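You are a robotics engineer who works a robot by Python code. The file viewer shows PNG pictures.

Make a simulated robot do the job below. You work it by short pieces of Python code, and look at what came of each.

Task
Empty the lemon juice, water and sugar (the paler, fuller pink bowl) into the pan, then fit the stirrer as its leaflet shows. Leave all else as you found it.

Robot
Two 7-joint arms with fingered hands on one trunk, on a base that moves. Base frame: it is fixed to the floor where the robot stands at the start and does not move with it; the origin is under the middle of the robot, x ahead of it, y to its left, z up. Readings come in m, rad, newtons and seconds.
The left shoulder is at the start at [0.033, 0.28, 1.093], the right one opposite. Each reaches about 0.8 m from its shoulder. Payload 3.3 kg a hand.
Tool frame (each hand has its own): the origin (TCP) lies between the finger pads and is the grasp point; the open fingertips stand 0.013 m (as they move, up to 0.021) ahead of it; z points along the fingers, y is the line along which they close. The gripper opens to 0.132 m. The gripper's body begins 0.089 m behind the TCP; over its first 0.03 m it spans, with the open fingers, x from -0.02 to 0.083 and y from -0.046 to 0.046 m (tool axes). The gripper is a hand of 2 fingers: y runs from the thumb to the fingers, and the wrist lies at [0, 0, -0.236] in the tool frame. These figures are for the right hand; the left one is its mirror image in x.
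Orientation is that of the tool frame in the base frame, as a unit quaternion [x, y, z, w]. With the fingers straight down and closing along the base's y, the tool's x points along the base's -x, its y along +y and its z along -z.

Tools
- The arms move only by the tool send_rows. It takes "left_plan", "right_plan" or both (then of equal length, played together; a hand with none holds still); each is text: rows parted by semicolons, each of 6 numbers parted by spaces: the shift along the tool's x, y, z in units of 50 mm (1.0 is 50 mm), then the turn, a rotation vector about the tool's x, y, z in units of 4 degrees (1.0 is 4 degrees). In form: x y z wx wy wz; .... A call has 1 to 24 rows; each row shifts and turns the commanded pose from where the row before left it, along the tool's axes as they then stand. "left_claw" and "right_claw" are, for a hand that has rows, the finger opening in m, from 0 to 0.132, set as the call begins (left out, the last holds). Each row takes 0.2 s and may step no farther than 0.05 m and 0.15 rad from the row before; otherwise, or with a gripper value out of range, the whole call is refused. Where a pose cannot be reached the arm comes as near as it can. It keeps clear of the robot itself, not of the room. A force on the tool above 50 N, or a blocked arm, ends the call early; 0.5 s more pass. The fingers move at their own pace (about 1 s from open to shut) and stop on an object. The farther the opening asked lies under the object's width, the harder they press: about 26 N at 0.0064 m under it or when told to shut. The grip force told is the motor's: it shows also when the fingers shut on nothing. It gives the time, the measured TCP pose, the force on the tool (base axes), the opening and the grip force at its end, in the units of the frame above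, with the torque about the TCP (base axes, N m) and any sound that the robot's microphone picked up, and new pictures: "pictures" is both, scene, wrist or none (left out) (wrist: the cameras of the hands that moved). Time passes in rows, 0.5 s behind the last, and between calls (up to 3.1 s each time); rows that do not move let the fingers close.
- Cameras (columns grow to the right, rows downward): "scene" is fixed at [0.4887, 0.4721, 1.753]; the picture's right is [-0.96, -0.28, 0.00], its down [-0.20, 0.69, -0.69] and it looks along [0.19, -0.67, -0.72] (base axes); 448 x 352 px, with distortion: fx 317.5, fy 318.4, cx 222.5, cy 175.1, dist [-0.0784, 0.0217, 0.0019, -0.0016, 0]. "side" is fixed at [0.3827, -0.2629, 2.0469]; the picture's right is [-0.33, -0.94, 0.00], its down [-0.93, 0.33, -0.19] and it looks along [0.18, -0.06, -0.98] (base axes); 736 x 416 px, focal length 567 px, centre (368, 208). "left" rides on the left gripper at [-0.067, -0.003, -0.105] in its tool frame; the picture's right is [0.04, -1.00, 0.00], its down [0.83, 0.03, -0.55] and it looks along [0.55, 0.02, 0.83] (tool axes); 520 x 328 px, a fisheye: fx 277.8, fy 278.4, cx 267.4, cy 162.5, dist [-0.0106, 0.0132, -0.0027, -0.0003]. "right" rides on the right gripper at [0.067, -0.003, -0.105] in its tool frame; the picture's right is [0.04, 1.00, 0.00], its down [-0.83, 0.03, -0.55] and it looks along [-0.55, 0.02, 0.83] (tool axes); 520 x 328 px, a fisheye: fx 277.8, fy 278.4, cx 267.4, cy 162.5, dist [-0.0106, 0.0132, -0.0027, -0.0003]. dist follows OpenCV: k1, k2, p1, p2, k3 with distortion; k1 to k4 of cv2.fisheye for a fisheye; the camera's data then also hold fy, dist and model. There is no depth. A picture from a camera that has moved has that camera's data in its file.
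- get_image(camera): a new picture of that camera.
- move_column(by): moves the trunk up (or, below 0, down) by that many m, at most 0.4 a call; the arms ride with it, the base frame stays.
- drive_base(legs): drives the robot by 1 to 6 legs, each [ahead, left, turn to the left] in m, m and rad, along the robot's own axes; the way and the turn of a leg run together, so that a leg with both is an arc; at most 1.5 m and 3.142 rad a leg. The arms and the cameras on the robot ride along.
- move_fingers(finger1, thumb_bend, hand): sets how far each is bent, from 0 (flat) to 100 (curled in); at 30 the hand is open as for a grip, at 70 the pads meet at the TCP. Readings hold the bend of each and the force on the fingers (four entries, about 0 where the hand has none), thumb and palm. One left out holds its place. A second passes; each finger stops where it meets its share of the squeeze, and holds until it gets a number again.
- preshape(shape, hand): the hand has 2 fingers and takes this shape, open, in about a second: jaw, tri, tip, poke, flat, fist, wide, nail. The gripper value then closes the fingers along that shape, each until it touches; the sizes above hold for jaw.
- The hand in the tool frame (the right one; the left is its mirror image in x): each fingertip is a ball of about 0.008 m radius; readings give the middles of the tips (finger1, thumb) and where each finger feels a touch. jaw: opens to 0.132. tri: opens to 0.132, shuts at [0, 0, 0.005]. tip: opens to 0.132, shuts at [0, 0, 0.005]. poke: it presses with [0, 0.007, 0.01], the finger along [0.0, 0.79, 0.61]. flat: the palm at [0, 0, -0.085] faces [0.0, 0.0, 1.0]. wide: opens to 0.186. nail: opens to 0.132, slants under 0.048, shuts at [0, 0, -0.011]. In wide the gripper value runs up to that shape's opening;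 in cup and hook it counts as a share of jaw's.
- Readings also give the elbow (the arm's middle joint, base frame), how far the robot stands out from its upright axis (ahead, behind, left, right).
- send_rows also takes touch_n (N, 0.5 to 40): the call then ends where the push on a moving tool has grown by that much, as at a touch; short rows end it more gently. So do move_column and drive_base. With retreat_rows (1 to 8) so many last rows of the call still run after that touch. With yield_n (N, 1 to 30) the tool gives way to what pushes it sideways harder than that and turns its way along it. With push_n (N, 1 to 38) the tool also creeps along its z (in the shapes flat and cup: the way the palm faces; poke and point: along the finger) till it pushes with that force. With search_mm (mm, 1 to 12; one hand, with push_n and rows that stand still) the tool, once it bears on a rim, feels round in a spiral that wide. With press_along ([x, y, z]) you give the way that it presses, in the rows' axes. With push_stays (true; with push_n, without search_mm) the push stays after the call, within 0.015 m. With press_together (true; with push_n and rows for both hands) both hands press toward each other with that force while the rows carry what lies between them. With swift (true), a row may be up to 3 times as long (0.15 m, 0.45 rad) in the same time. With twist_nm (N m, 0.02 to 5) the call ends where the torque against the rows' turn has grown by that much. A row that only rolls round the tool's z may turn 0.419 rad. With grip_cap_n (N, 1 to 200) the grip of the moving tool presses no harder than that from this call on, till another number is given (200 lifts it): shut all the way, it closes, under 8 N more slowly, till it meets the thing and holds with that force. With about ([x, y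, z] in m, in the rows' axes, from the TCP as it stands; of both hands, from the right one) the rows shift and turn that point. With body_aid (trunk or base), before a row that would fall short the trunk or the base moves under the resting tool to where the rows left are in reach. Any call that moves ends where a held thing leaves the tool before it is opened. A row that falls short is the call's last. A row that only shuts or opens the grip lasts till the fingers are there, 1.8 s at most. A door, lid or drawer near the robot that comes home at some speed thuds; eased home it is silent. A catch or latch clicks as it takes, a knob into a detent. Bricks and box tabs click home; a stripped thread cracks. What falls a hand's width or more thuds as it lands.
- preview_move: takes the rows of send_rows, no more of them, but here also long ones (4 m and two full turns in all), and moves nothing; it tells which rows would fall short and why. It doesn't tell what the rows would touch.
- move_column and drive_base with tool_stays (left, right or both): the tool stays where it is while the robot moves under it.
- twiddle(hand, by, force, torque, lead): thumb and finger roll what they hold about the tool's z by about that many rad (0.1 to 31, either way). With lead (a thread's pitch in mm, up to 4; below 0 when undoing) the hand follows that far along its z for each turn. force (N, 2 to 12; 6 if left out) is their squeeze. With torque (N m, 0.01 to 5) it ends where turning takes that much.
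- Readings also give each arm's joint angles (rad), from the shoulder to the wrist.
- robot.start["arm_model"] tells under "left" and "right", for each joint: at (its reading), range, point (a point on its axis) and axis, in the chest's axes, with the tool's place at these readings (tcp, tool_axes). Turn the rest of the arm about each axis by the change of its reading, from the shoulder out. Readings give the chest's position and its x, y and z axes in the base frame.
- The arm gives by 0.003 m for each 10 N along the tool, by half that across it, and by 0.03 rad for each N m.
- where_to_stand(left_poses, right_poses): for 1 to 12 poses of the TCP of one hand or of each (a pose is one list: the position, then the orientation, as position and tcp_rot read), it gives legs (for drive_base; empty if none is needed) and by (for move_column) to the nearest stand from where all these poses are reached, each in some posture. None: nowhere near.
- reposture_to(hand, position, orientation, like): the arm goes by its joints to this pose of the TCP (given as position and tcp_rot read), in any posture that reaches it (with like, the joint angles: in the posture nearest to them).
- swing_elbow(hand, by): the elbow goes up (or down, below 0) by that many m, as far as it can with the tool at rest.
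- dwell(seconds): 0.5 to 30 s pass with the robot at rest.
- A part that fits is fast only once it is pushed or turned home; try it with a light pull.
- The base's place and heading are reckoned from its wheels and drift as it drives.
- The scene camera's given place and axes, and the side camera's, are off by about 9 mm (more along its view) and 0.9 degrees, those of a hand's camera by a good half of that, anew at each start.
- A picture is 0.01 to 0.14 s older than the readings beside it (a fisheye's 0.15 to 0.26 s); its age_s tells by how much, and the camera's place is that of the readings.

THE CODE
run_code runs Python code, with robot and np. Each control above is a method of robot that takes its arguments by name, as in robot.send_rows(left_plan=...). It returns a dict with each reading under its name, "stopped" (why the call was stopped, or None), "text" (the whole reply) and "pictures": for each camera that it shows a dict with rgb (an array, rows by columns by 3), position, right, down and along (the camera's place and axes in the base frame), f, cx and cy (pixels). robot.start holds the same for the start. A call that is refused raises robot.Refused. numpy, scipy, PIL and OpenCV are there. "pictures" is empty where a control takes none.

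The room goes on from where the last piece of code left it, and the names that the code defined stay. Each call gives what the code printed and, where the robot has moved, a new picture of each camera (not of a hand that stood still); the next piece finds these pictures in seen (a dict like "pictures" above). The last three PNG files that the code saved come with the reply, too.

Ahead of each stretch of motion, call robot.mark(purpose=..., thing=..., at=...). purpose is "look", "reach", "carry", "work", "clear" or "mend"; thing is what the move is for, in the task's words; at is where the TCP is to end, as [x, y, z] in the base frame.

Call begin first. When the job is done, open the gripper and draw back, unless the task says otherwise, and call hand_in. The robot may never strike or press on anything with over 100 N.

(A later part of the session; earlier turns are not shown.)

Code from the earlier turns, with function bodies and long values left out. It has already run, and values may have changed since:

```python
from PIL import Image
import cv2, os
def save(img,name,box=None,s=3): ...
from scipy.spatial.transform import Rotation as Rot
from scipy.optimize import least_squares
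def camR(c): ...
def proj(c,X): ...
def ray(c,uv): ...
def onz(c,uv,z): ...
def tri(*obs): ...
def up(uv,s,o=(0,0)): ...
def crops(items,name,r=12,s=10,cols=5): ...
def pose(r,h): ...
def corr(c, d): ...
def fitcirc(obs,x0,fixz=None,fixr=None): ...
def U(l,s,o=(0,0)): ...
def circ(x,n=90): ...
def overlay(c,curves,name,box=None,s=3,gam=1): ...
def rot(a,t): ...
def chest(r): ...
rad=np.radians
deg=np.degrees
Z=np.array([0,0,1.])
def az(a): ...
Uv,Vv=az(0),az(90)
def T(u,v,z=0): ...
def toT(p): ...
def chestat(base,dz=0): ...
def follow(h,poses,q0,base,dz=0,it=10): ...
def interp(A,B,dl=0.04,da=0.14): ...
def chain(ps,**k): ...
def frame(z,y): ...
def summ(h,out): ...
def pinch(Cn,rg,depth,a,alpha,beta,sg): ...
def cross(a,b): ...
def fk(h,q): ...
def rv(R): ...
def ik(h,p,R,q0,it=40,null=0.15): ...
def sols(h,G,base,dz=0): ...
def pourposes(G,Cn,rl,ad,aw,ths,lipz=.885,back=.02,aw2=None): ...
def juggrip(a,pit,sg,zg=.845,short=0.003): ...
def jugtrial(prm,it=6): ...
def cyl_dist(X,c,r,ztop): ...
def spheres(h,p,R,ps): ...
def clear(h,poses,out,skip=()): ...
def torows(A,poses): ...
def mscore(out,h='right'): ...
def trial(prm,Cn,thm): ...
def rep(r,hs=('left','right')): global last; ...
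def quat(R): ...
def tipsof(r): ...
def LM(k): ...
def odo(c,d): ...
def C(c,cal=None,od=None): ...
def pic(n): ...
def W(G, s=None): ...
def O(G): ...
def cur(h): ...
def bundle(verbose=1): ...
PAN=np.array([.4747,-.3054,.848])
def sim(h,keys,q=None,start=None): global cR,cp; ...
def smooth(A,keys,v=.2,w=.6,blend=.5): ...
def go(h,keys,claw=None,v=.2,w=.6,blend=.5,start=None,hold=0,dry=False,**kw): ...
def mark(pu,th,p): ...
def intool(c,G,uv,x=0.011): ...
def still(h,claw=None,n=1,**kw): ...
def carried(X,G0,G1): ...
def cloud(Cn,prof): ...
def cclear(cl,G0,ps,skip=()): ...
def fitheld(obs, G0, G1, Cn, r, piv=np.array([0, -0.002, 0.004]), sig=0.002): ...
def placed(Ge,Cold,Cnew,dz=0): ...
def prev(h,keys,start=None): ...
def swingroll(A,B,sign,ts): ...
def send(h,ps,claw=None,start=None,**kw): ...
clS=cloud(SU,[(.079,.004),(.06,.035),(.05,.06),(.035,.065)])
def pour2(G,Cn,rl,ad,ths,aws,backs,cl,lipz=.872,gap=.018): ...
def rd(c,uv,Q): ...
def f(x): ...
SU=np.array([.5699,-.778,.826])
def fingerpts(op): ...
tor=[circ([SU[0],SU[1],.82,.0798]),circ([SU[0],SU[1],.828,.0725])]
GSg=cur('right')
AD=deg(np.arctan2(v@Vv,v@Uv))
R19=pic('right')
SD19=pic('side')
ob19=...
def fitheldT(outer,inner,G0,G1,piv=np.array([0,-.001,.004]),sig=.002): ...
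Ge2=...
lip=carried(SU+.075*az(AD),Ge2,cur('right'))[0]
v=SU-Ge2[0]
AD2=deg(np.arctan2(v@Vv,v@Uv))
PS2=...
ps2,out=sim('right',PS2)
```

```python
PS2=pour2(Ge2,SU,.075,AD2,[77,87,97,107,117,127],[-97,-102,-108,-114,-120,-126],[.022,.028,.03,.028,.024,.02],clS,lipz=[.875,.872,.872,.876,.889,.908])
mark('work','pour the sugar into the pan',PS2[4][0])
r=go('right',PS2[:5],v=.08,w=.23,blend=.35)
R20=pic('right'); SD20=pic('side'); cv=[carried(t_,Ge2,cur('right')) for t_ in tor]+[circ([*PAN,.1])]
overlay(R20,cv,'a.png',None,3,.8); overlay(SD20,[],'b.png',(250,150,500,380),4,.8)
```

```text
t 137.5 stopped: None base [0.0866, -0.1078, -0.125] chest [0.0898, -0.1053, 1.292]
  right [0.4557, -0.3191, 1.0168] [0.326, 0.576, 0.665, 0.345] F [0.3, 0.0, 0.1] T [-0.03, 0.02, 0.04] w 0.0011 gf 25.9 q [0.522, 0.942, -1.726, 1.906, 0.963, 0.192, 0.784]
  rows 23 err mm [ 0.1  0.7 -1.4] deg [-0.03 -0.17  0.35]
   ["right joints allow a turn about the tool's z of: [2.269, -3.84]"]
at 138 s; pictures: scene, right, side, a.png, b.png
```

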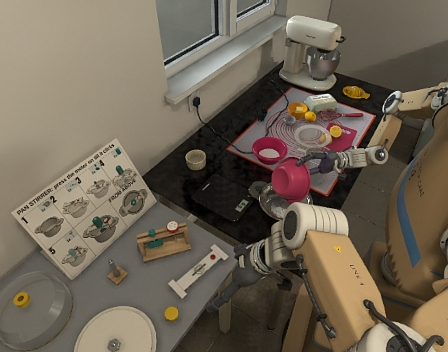

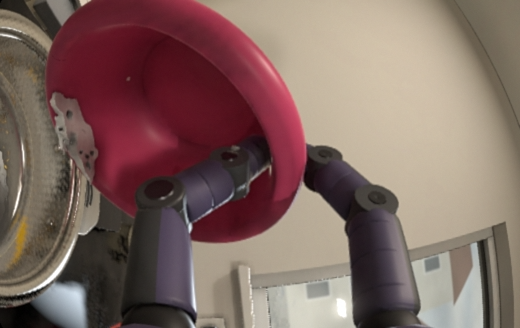

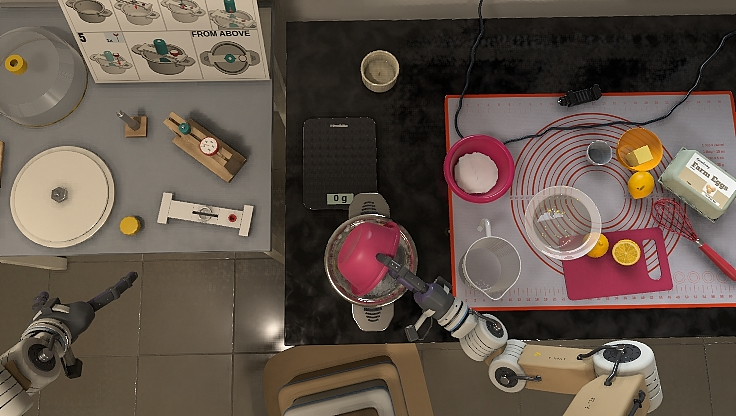

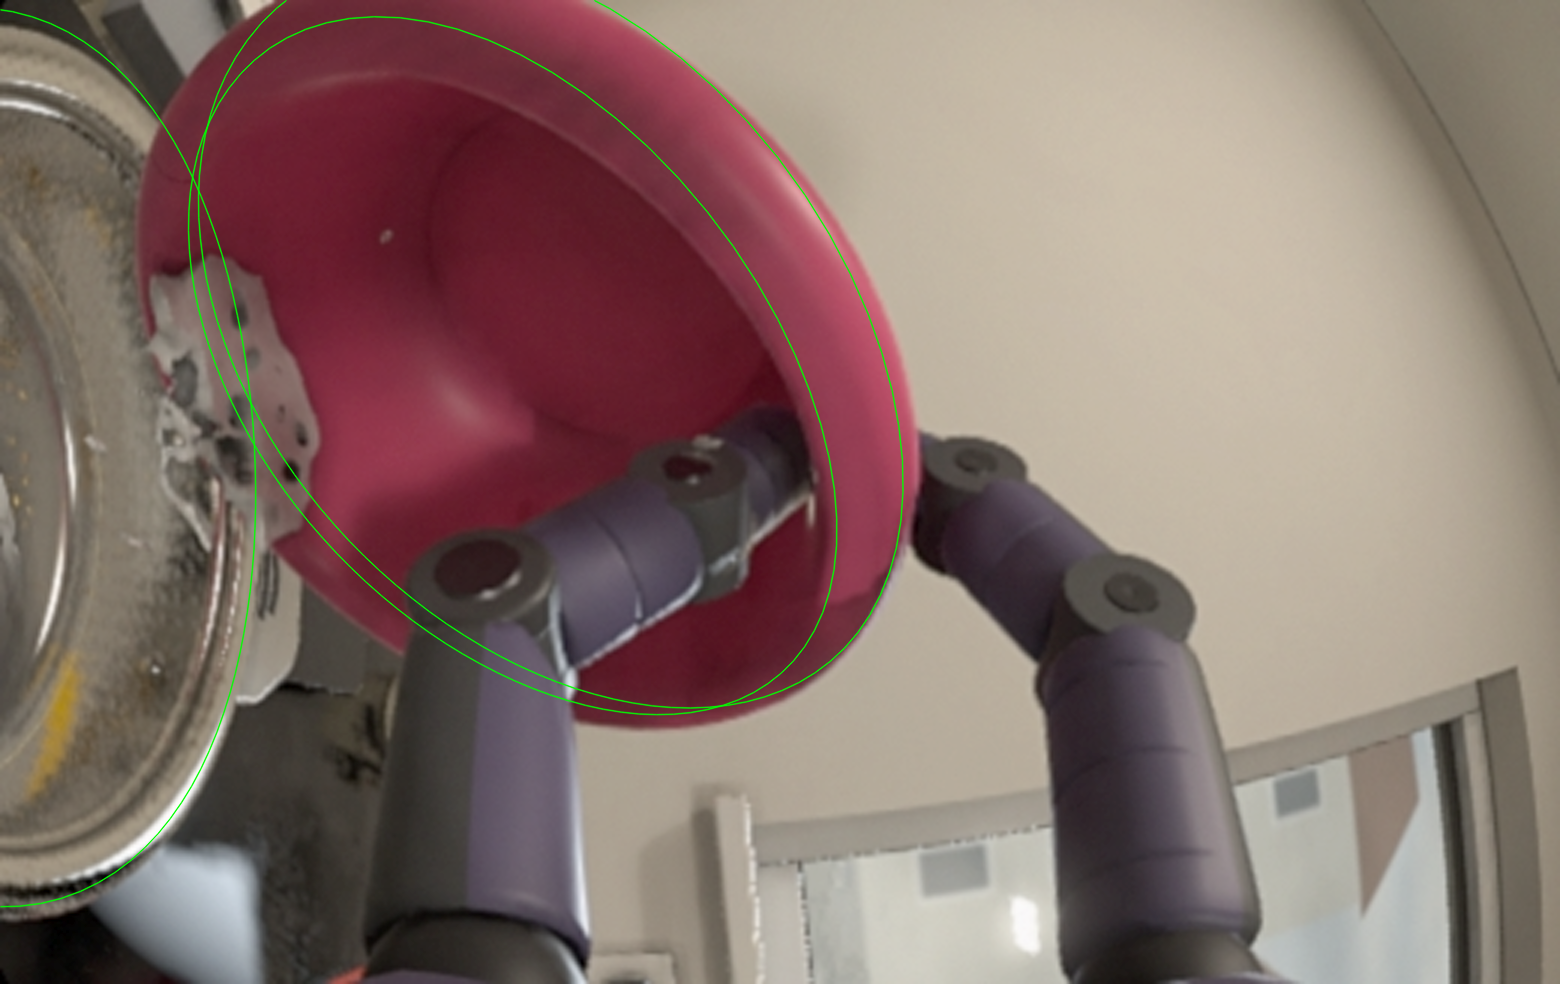

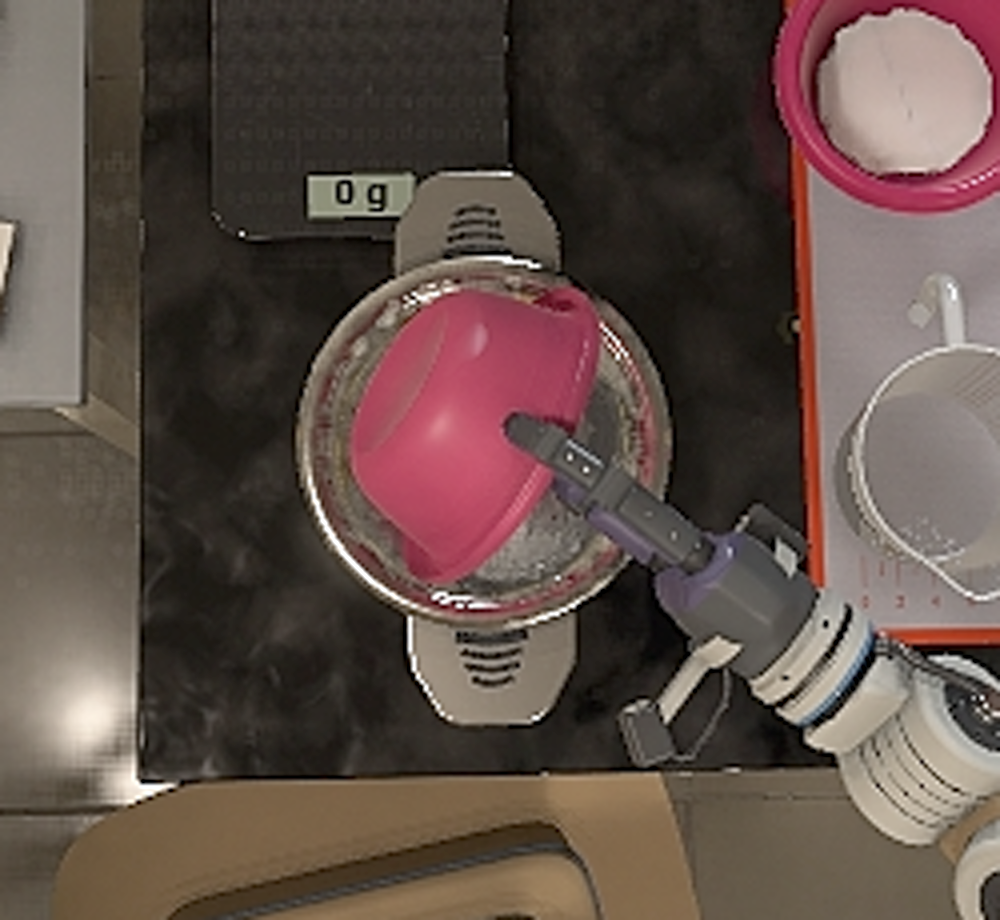

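```python
PS3=pour2(Ge2,SU,.075,AD2,[125,133],[-124,-127],[.026,.028],clS,lipz=[.9,.912])
ps2,out=sim('right',PS3); print(summ('right',out),clear('right',ps2,out,['su']))
if prev('right',PS3):
    mark('work','pour the sugar into the pan',PS3[-1][0])
    r=go('right',PS3,v=.08,w=.3,blend=.3,hold=6)
    R21=pic('right'); SD21=pic('side')
    overlay(R21,[],'a.png',None,3,.8); overlay(SD21,[],'b.png',(250,150,500,380),4,.8)
```

```text
{'err': np.float64(0.0), 'marg': array([1.29, 1.15, 0.93, 0.66, 0.36, 1.48, 2.19]), 'minz': array([1.06, 0.93, 0.93])} {'spout': (0.051, 3)}
every row is in reach
t 144.0 stopped: None base [0.0866, -0.1078, -0.125] chest [0.09, -0.1072, 1.2933]
  right [0.4276, -0.3338, 1.0233] [0.317, 0.454, 0.719, 0.42] F [-0.1, 0.0, 0.1] T [-0.03, 0.02, 0.01] w 0.0012 gf 25.9 q [0.267, 0.744, -1.595, 1.662, 1.276, 0.452, 0.843]
  rows 13 err mm [-1.5  0.2  0.6] deg [-0.05  0.   -0.3 ]
   ["right joints allow a turn about the tool's z of: [2.269, -3.84]"]
at 144 s; pictures: scene, right, side, a.png, b.png
```

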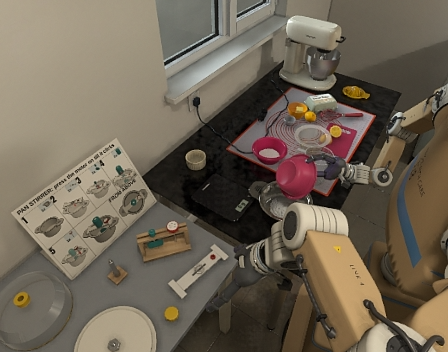

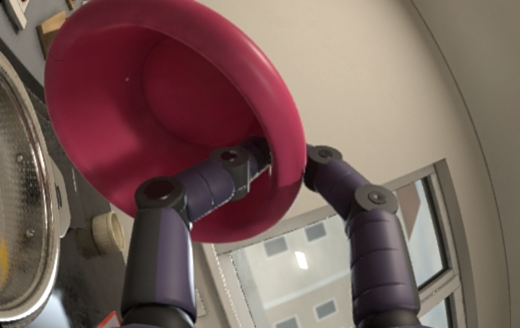

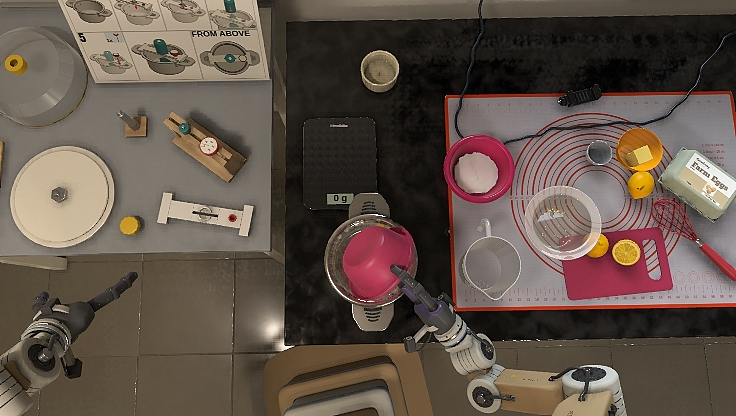

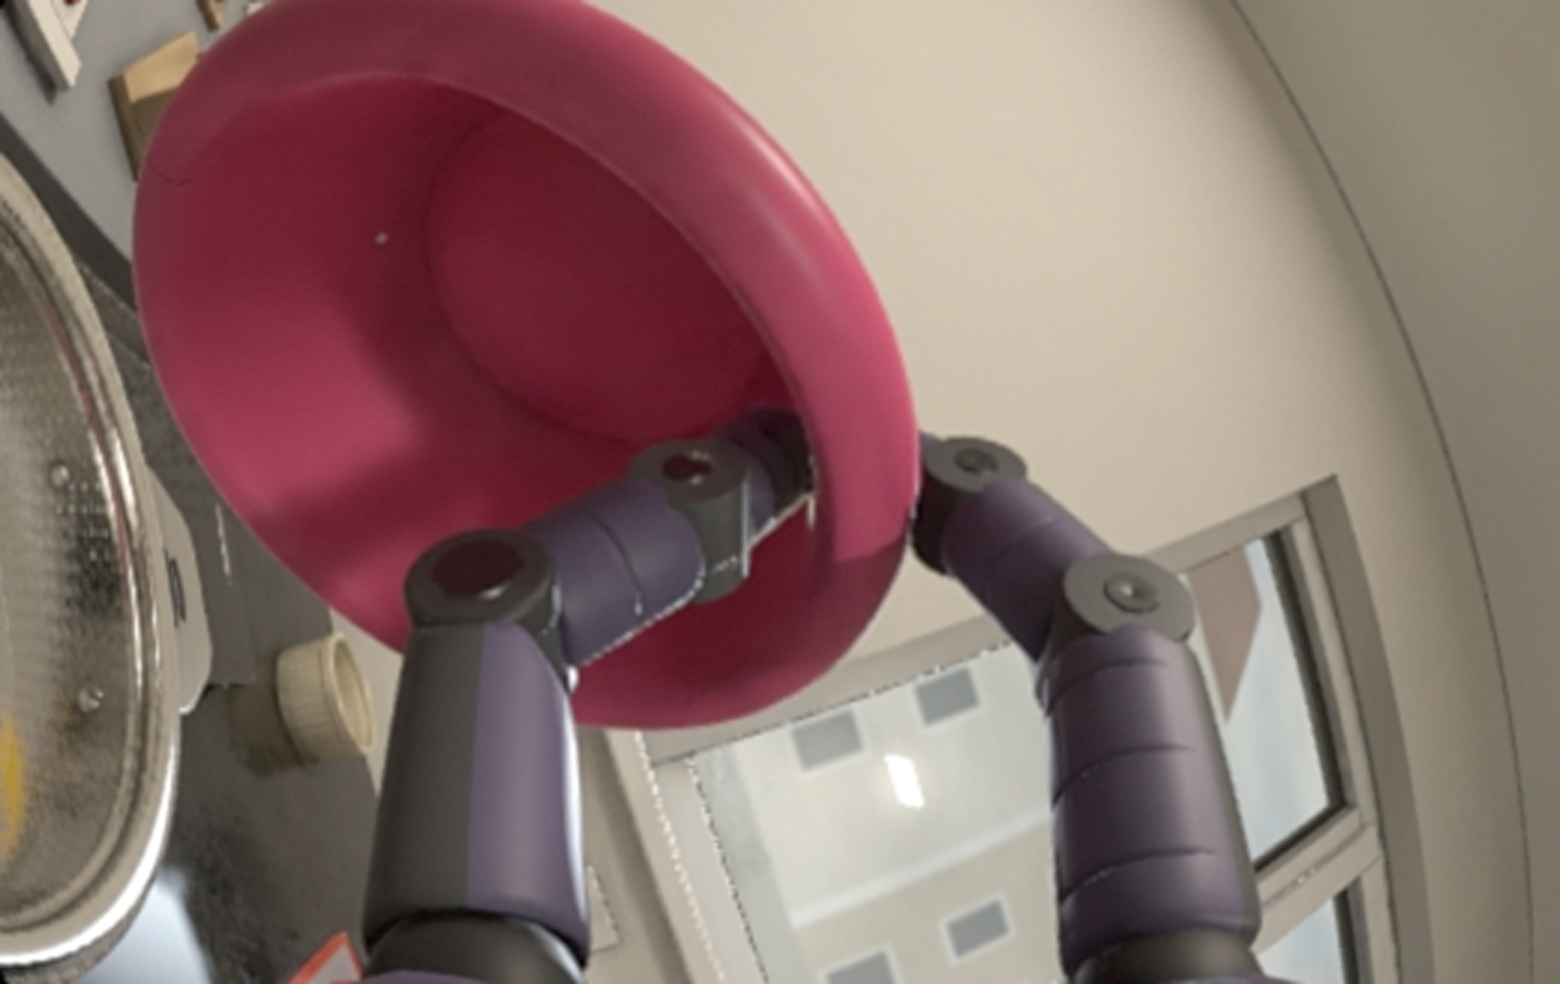

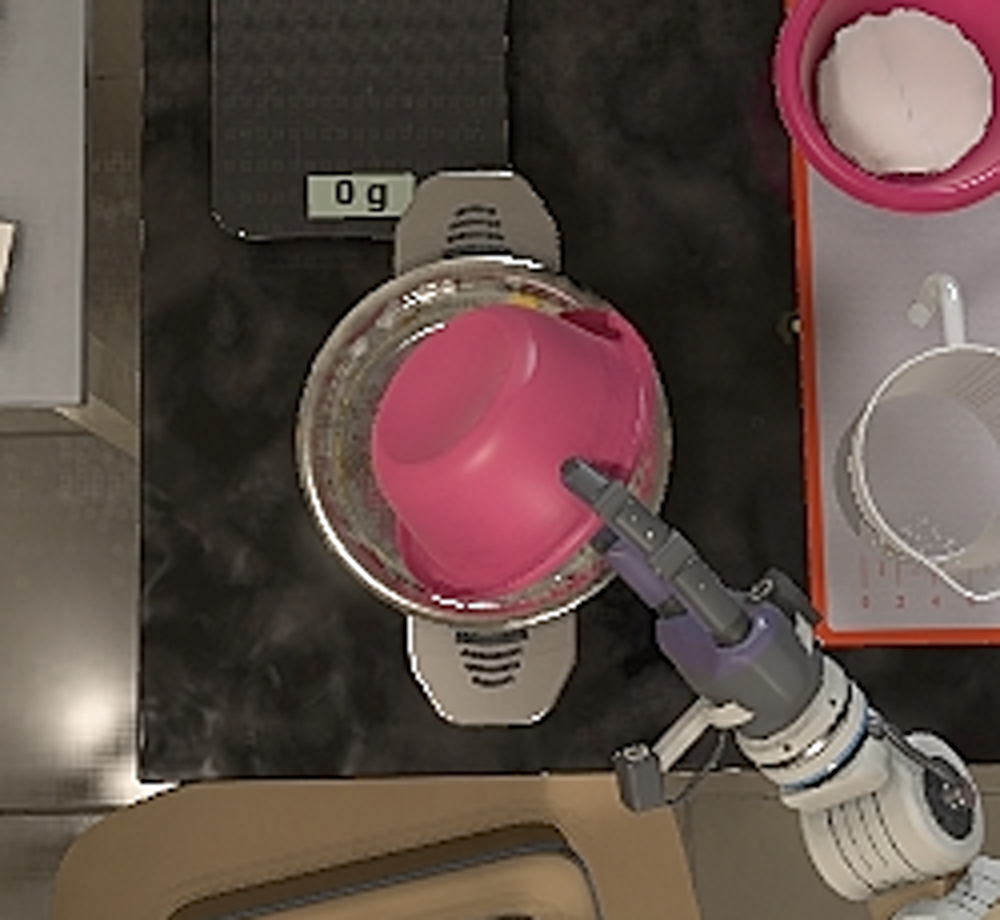

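```python
Ge3=fitheldT([(R21,U([(133,250),(165,125),(250,15),(160,400),(260,570),(380,645),(660,729),(820,680),(920,470),(890,325),(810,180),(700,70)],3)),(SD21,U([(657,400),(600,309),(470,598),(393,525)],4,(250,150)))],[(R21,U([(560,135),(680,235),(770,360)],3))],GSg,cur('right'),sig=.001)
cord=[onz(C(SD21),q,.765) for q in [(520,140),(540,135),(560,130),(580,126),(600,124)]]; print([np.round(toT(c_)-toT(SU),3) for c_ in cord])
SUn=SU+.003*az(10)
Gup=placed(Ge3,SU,SUn,.16); Gdn=placed(Ge3,SU,SUn,.05)
A=cur('right'); w=rv(Gup[1]@A[1].T); print(deg(np.linalg.norm(w)))
def part(t,p): return (p,Rot.from_rotvec(w*t).as_matrix()@A[1])
print(toT(A[0]),toT(Gup[0]))
k9=[part(.3,T(.58,-.2,1.07)),part(.65,T(.68,-.33,1.05)),Gup,(Gdn[0],Gdn[1],.15,.6)]
ps=go('right',k9,v=.2,w=.66,blend=.5,dry=True)
print(cclear(clS,Ge3,ps,['su'])); prev('right',k9)
ps2,out=sim('right',[k[:2] for k in k9]); print(summ('right',out),clear('right',ps2,out,['su']))
save(SD21,'a.png',(490,90,640,200),6)
```

```text
turn in hand deg [19.9803 -2.1187 -5.3645] shift [ 0.0003 -0.0013 -0.0003] rms 1.2510399630014122 tilt 125.34799182942447
[array([ 0.043,  0.055, -0.061]), array([ 0.055,  0.007, -0.061]), array([ 0.067, -0.042, -0.061]), array([ 0.076, -0.091, -0.061]), array([ 0.08 , -0.139, -0.061])]
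140.09875221924682
[ 0.5139 -0.1782  1.0233] [ 0.7488 -0.5045  0.9727]
rows 25
{'pan': (0.051, 0), 'dark': (0.033, 24), 'ju': (0.027, 24), 'table': (0.039, 24)}
every row is in reach
{'err': np.float64(0.0012), 'marg': array([1.31, 0.87, 0.02, 0.18, 0.28, 1.28, 2.24]), 'minz': array([1.09, 0.96, 0.96])} {'jug': (0.053, 3), 'spout': (0.043, 3)}
at 148 s; pictures: scene, side, a.png
```

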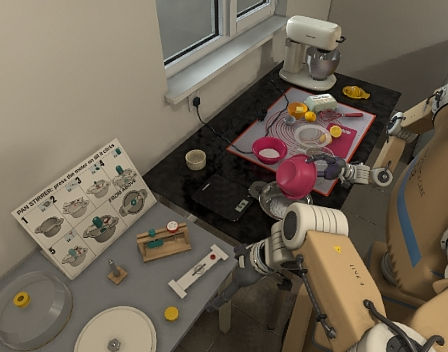

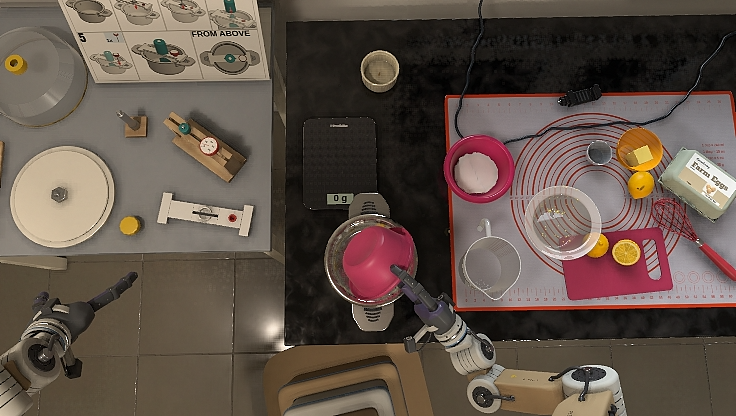

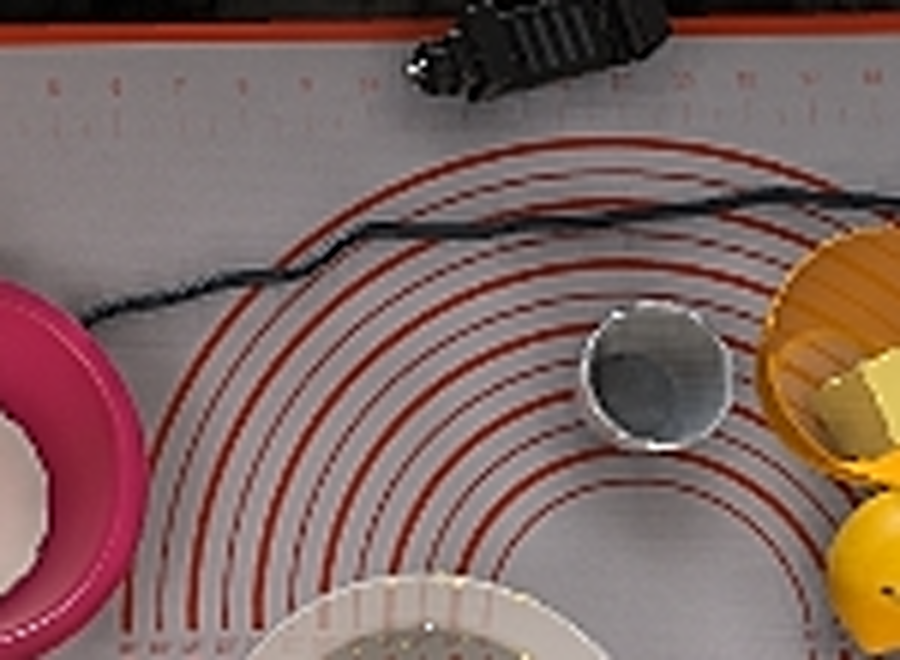

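```python
SUn=SU+.002*az(10)
mark('carry','empty sugar bowl',Gdn[0])
r=go('right',k9,v=.21,w=.7,blend=.5)
R22=pic('right'); SD22=pic('side'); cv=[carried(t_,Ge3,cur('right')) for t_ in tor]
overlay(R22,cv,'a.png',None,3); overlay(SD22,cv,'b.png',(480,80,660,240),5); overlay(pic('side'),[],'c.png',(290,170,450,350),5,.8)
```

```text
t 153.2 stopped: None base [0.0866, -0.1078, -0.125] chest [0.092, -0.1072, 1.292]
  right [0.5451, -0.7204, 0.8602] [-0.228, 0.965, -0.088, 0.092] F [-0.3, -1.1, -0.5] T [0.02, -0.02, 0.01] w 0.0011 gf 26.2 q [1.312, 0.483, -2.515, 0.246, -0.555, 0.703, -0.141]
  rows 24 err mm [ 1.5 -1.6 -2.5] deg [ 0.02 -0.16  0.15]
   ["right joints allow a turn about the tool's z of: [2.967, -2.793]"]
at 155 s; pictures: scene, right, side, a.png, b.png, c.png
```

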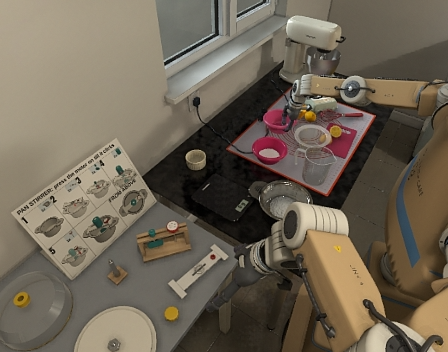

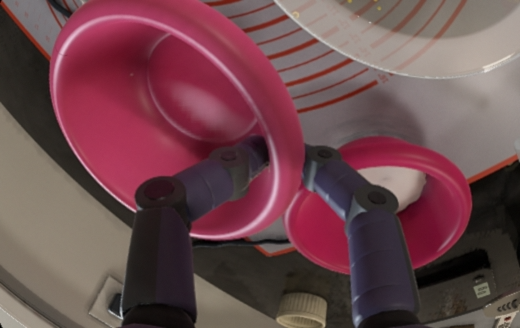

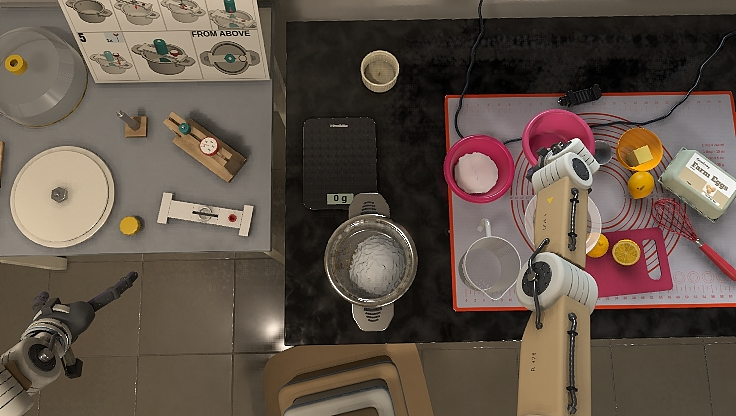

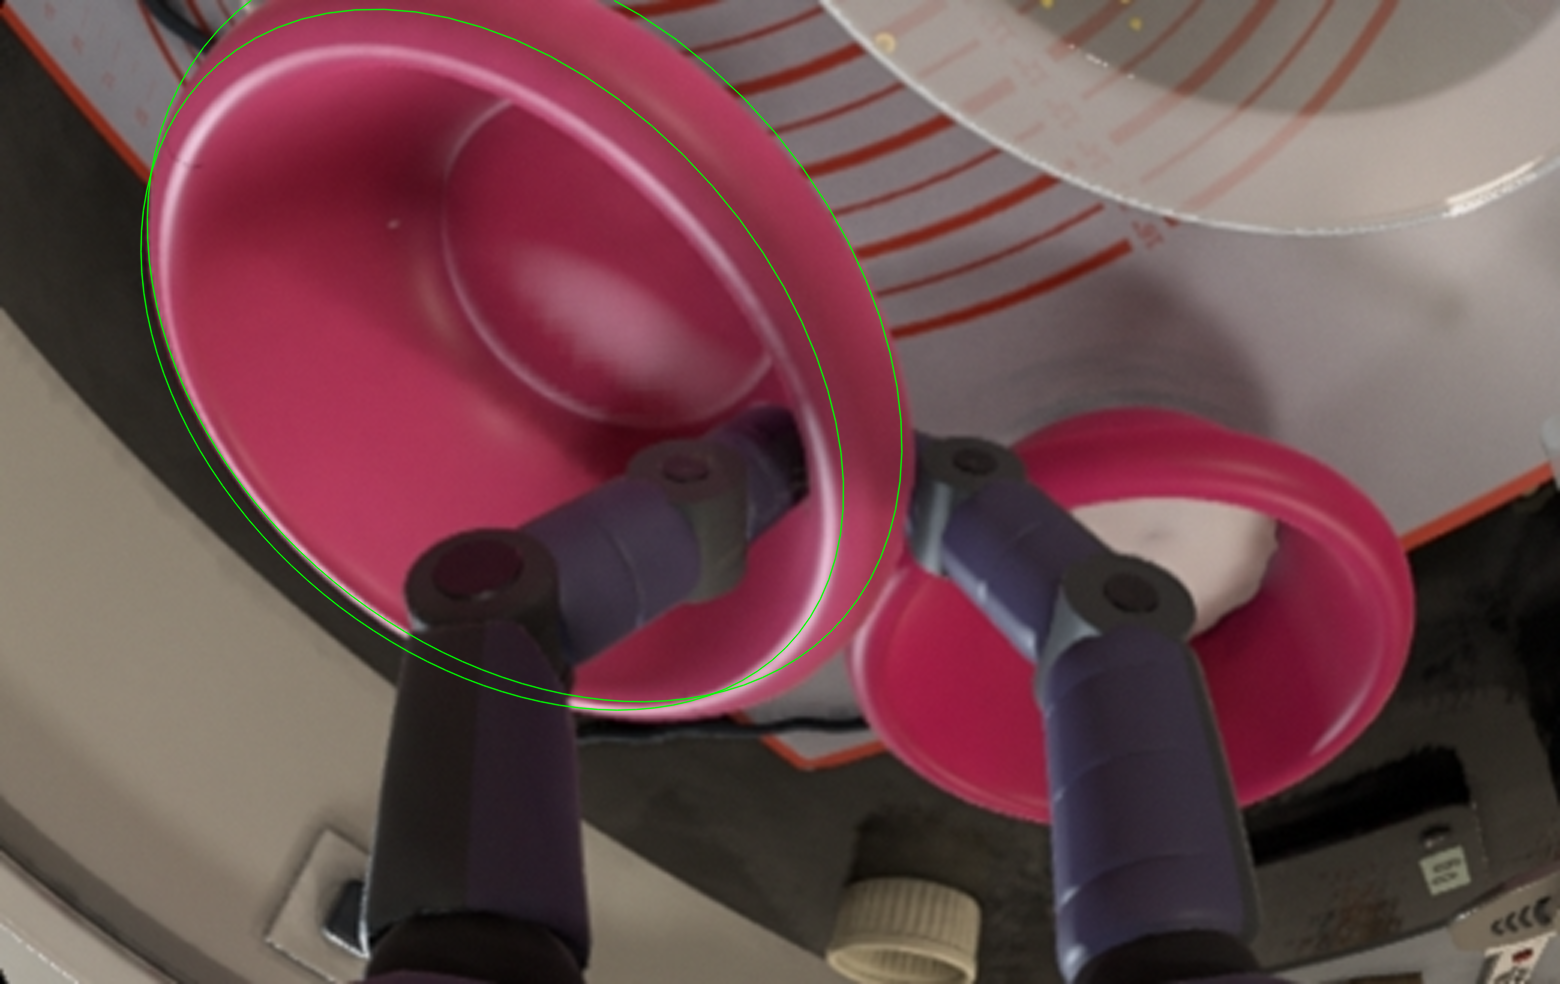

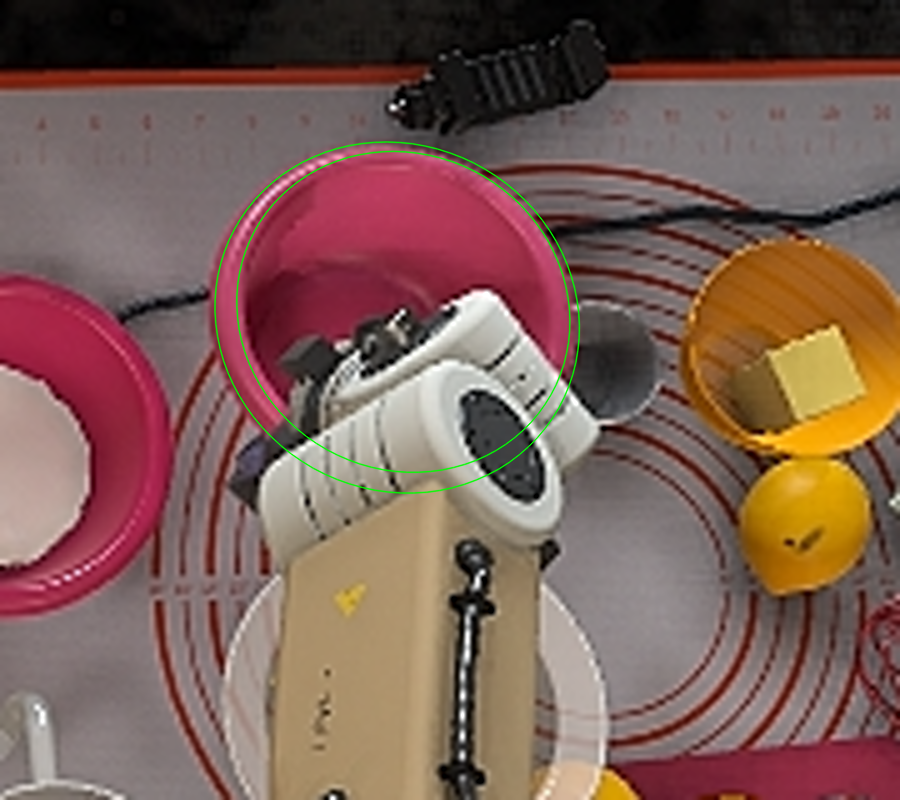

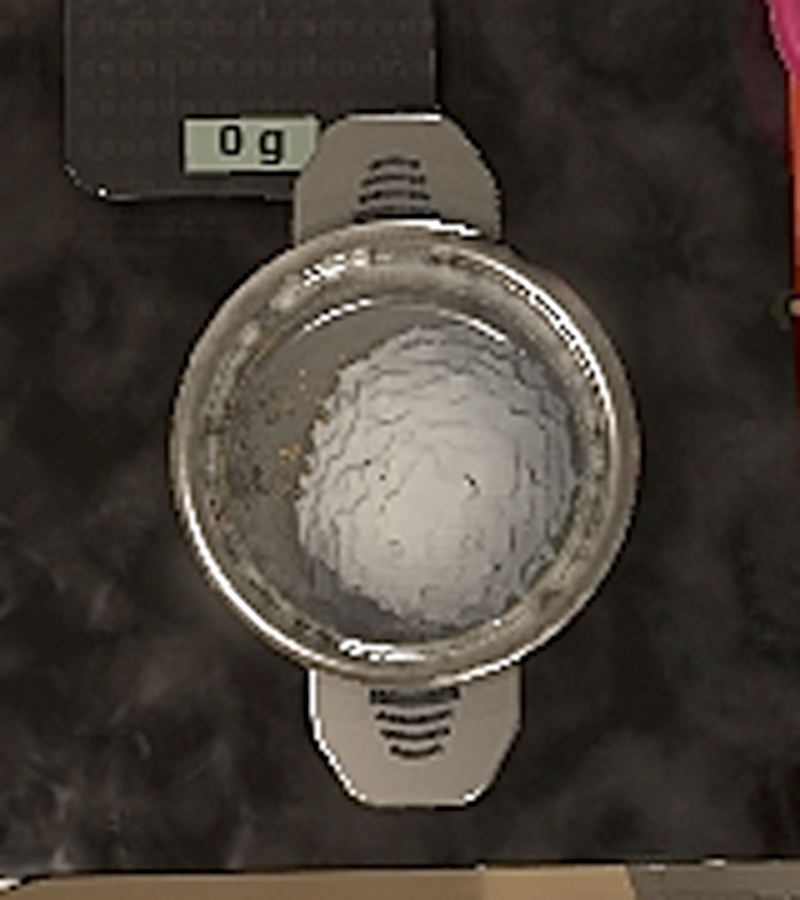

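```python
Ge4=fitheldT([(R22,U([(152,230),(180,105),(250,12),(180,390),(280,550),(390,628),(660,719),(810,675),(913,470),(885,320),(805,180),(700,70)],3)),(SD22,U([(209,300),(385,145),(572,300),(265,190),(510,190),(245,410)],5,(480,80)))],[(R22,U([(560,125),(680,220),(770,350)],3))],GSg,cur('right'),sig=.001)
SUn=SU+.003*az(0)
Gd=placed(Ge4,SU,SUn,0.0); print(Gd[0])
if prev('right',[(Gd[0]-.006*Z,Gd[1])]):
    mark('carry','empty sugar bowl',Gd[0])
    r=go('right',[(Gd[0]+.03*Z,Gd[1]),(Gd[0]-.002*Z,Gd[1])],v=.04,w=.15,blend=.3,touch_n=3)
    R23=pic('right'); SD23=pic('side'); overlay(R23,[t_+(SUn-SU) for t_ in tor],'a.png',None,3); overlay(SD23,[t_+(SUn-SU) for t_ in tor],'b.png',(480,80,660,240),5)
```

```text
turn in hand deg [17.2223 -1.903  -6.4694] shift [-0.     -0.0003 -0.0029] rms 0.8607564816392179 tilt 2.5829057319698143
[ 0.5443 -0.7226  0.8104]
right hand would fall short: row 1 (row 1: joint 3 at its end (1 is at the shoulder); short by 0.047 m and 0.035 rad; the last pose is in reach with the trunk moved by -0.15 m; with body_aid the robot looks for a place from which the rows are in reach)
at 158 s; pictures: scene, side
```

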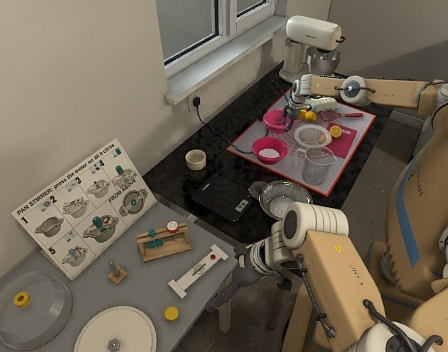

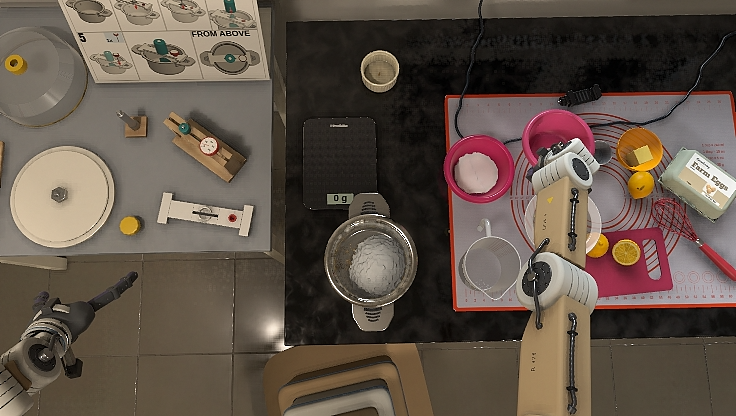

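```python
mark('carry','empty sugar bowl',Gd[0])
r=rep(robot.move_column(by=-0.09,tool_stays='right'))
if prev('right',[(Gd[0]-.006*Z,Gd[1])]):
    r=go('right',[(Gd[0]+.03*Z,Gd[1]),(Gd[0]-.002*Z,Gd[1])],v=.04,w=.15,blend=.3,touch_n=3)
    R23=pic('right'); SD23=pic('side'); overlay(R23,[t_+(SUn-SU) for t_ in tor],'a.png',None,3); overlay(SD23,[t_+(SUn-SU) for t_ in tor],'b.png',(480,80,660,240),5)
```

```text
t 160.7 stopped: None base [0.0866, -0.1078, -0.125] chest [0.0943, -0.1082, 1.2067]
  left [0.5733, 0.1659, 1.0088] [0.964, -0.059, 0.259, 0.016] F [-0.7, -0.1, 0.3] T [0.05, 0.02, -0.03] w 0.1319 gf 0.1 q [1.873, 0.986, -1.588, 2.14, -1.454, -0.236, 1.141]
  right [0.545, -0.7206, 0.8606] [-0.228, 0.965, -0.088, 0.092] F [0.1, 0.0, 0.3] T [0.03, 0.01, 0.03] w 0.0004 gf 26.0 q [1.464, 0.433, -2.166, 0.016, -1.098, 0.599, -0.731]
every row is in reach
t 164.1 stopped: stopped in row 9 (right hand): the force on the tool changed by as much as was asked; the commanded pose now lies on the row's line, as far along as the tool got base [0.0866, -0.1078, -0.125] chest [0.0926, -0.1067, 1.2032]
  right [0.5467, -0.7204, 0.8107] [-0.214, 0.965, -0.11, 0.102] F [-0.3, 0.2, 1.0] T [-0.05, -0.05, -0.02] w 0.0005 gf 26.4 q [1.36, 0.571, -1.47, 0.197, -1.068, -0.04, -0.951]
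clock: 164.1
left_position: [0.5734, 0.1659, 1.0087]
left_tcp_rot: [0.964, -0.059, 0.259, 0.016]
left_wrist_force: [0.0, 0.3, -0.1]
left_wrist_torque: [-0.01, 0.02, -0.01]
left_gripper_width: 0.1319
left_grip_force: 0.0
left_shape: jaw
left_bend: [30.0, 30.0]
left_finger forces: [0.0, 0.1, 0.0, 0.0, 0.1, 0.1]
left_fingertips: [[0.0003, 0.0739, 0.0047], [0.0006, -0.0747, 0.0051]]
left_joint angles: [1.878, 0.986, -1.585, 2.138, -1.457, -0.23, 1.141]
left_elbow: [0.3493, 0.372, 1.2567]
right_position: [0.5467, -0.7204, 0.8107]
right_tcp_rot: [-0.214, 0.965, -0.11, 0.102]
right_wrist_force: [-0.3, 0.2, 1.0]
right_wrist_torque: [-0.05, -0.05, -0.02]
right_gripper_width: 0.0005
right_grip_force: 26.4
right_shape: jaw
right_bend: [72.0, 69.0]
right_finger forces: [24.3, 0.1, 0.1, 0.0, 23.4, 0.1]
right_fingertips: [[0.0005, 0.0048, 0.0042], [0.0002, -0.0081, 0.004]]
right_touch: [[0.0002, 0.0009, 0.0032], [-0.0004, -0.0027, 0.003]]
right_joint angles: [1.36, 0.571, -1.47, 0.197, -1.068, -0.04, -0.951]
right_elbow: [0.3107, -0.551, 1.147]
right joints allow a turn about the tool's z of: [3.84, -2.793]
trunk travel left (down, up): [-0.486, 0.275]
robot x, y, heading: [0.0866, -0.1078, -0.125]
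stands out: [0.561, 0.299, 0.567, 0.598]
chest position: [0.0926, -0.1067, 1.2032]
chest axes: [[0.992, -0.1234, -0.027], [0.1234, 0.9924, 0.0002], [0.0267, -0.0036, 0.9996]]
stopped in row 9 (right hand): the force on the tool changed by as much as was asked; the commanded pose now lies on the row's line, as far along as the tool got
  rows 9 err mm [2.5 0.2 2.3] deg [-0.07 -0.14 -0.22]
   ["right joints allow a turn about the tool's z of: [3.84, -2.793]", "stopped in row 9 (right hand): the force on the tool changed by as much as was asked; the commanded pose now lies on the row's line, as far along as the tool got"]
at 164 s; pictures: scene, right, left, side, a.png, b.png
```

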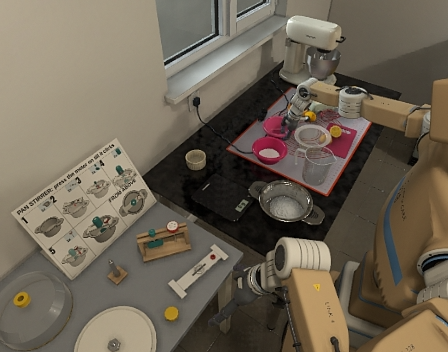

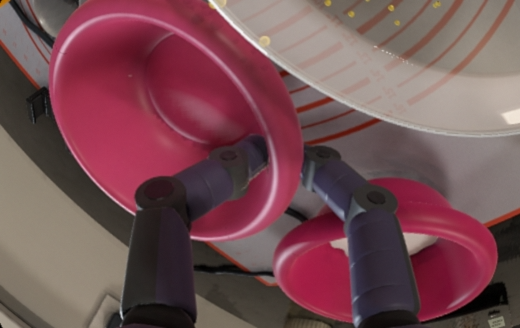

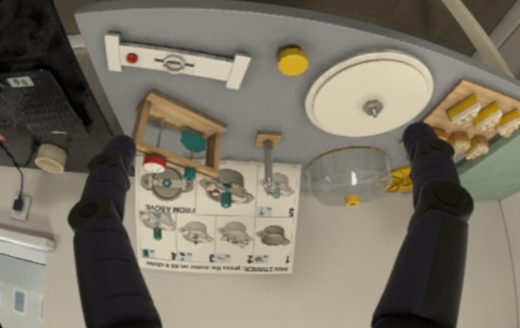

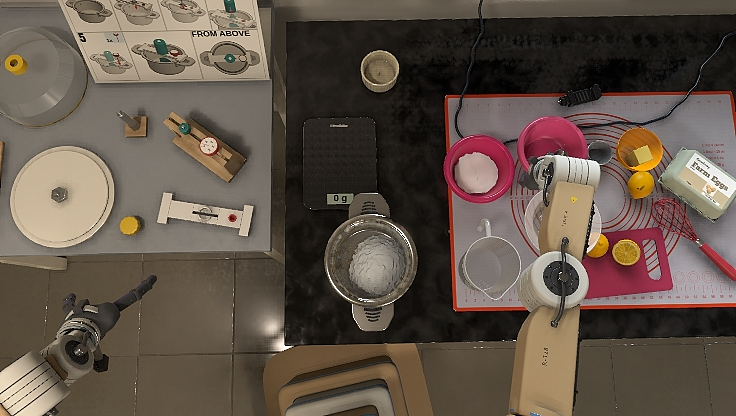

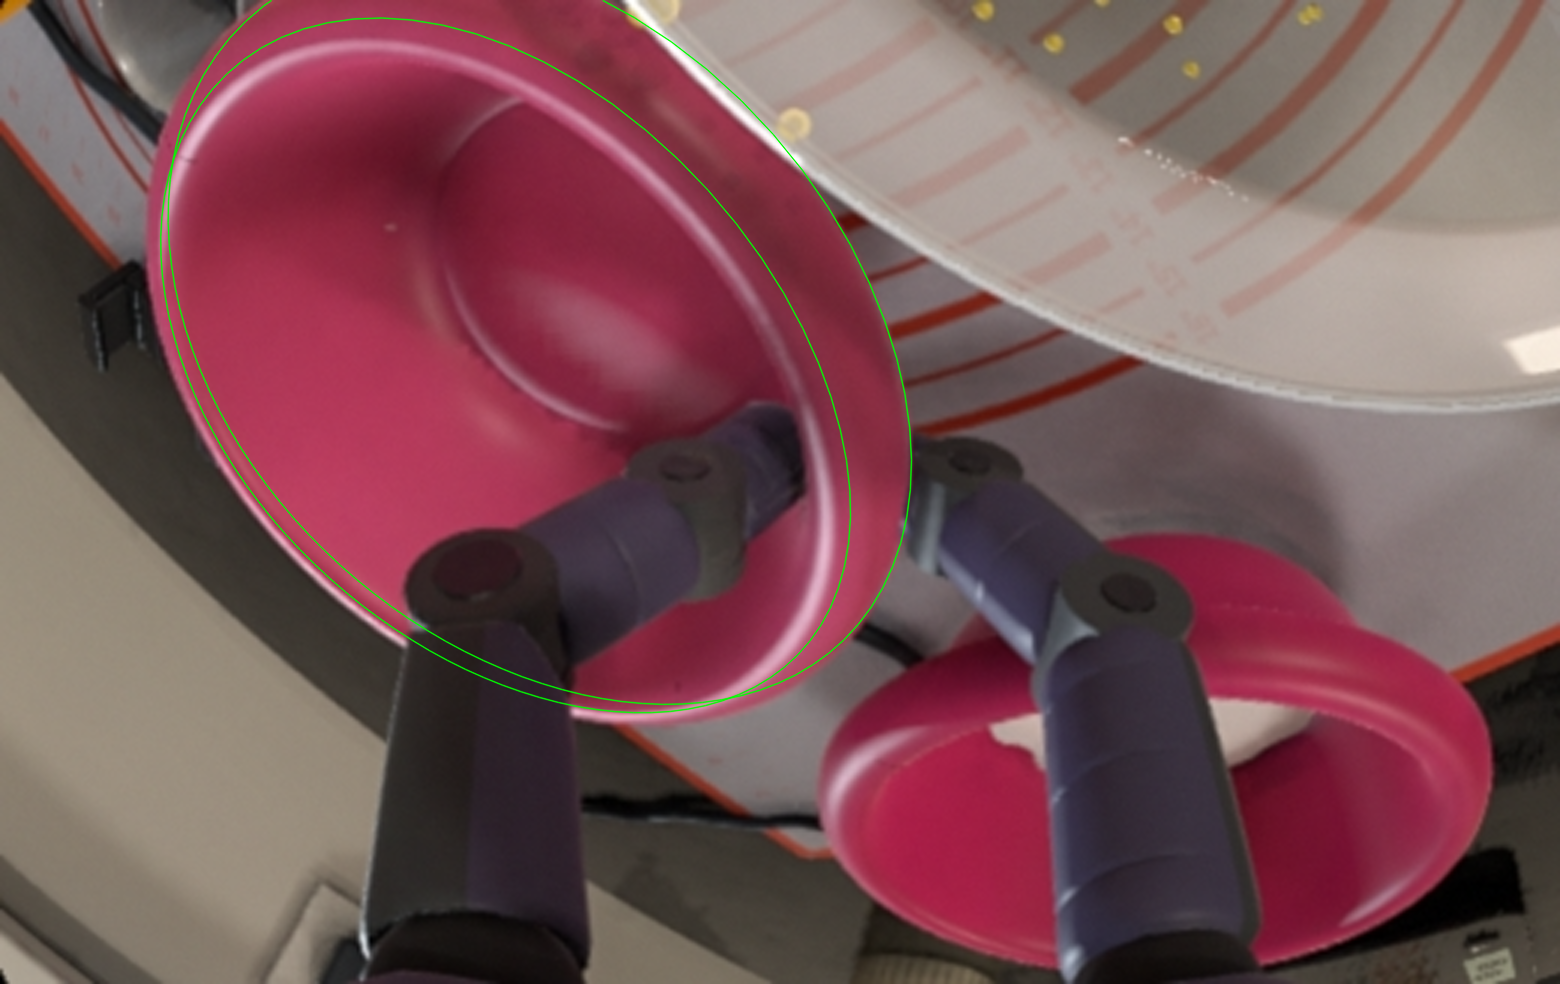

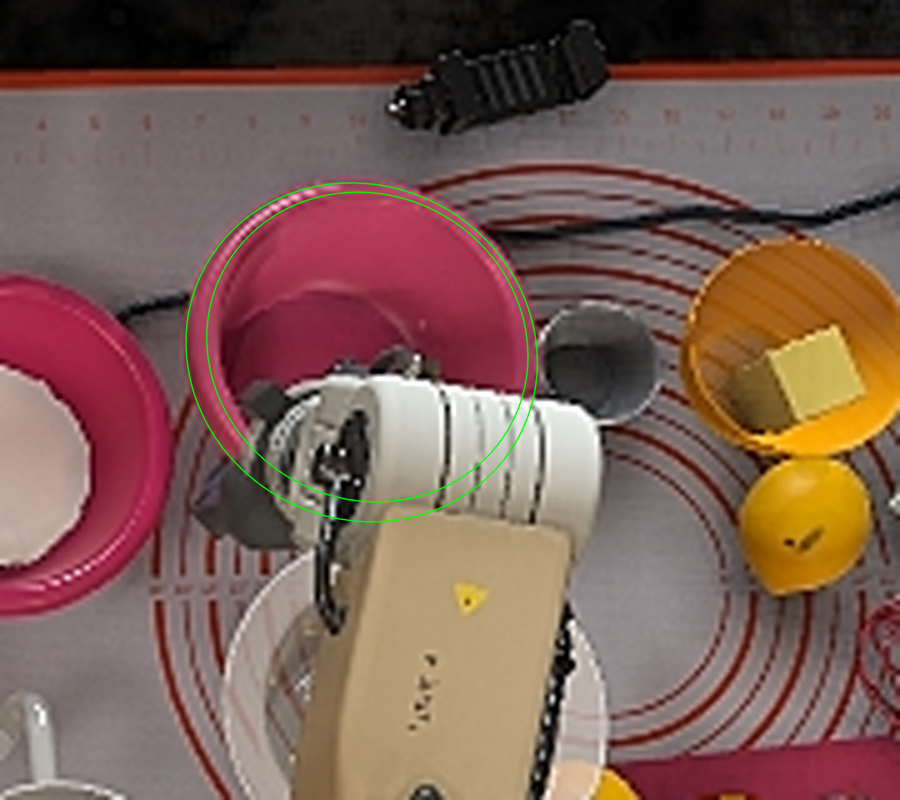

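```python
L3=pic('left')
def avg(n,k=8):
    cs=[pic(n) for i in range(k)]; c=dict(cs[-1]); c['rgb']=np.mean([x['rgb'] for x in cs],0).round().astype(np.uint8); return c
SDa=avg('side',6); L3=avg('left',6); SCa=avg('scene',6)
save(SDa,'a.png',(60,0,280,90),7)
save(SDa,'b.png',(150,100,265,245),9)
Image.fromarray(cv2.resize(L3['rgb'][20:200,90:270][::-1,::-1],None,fx=7,fy=7,interpolation=cv2.INTER_CUBIC)).save('c.png')
```

```text
at 170 s; pictures: a.png, b.png, c.png
```

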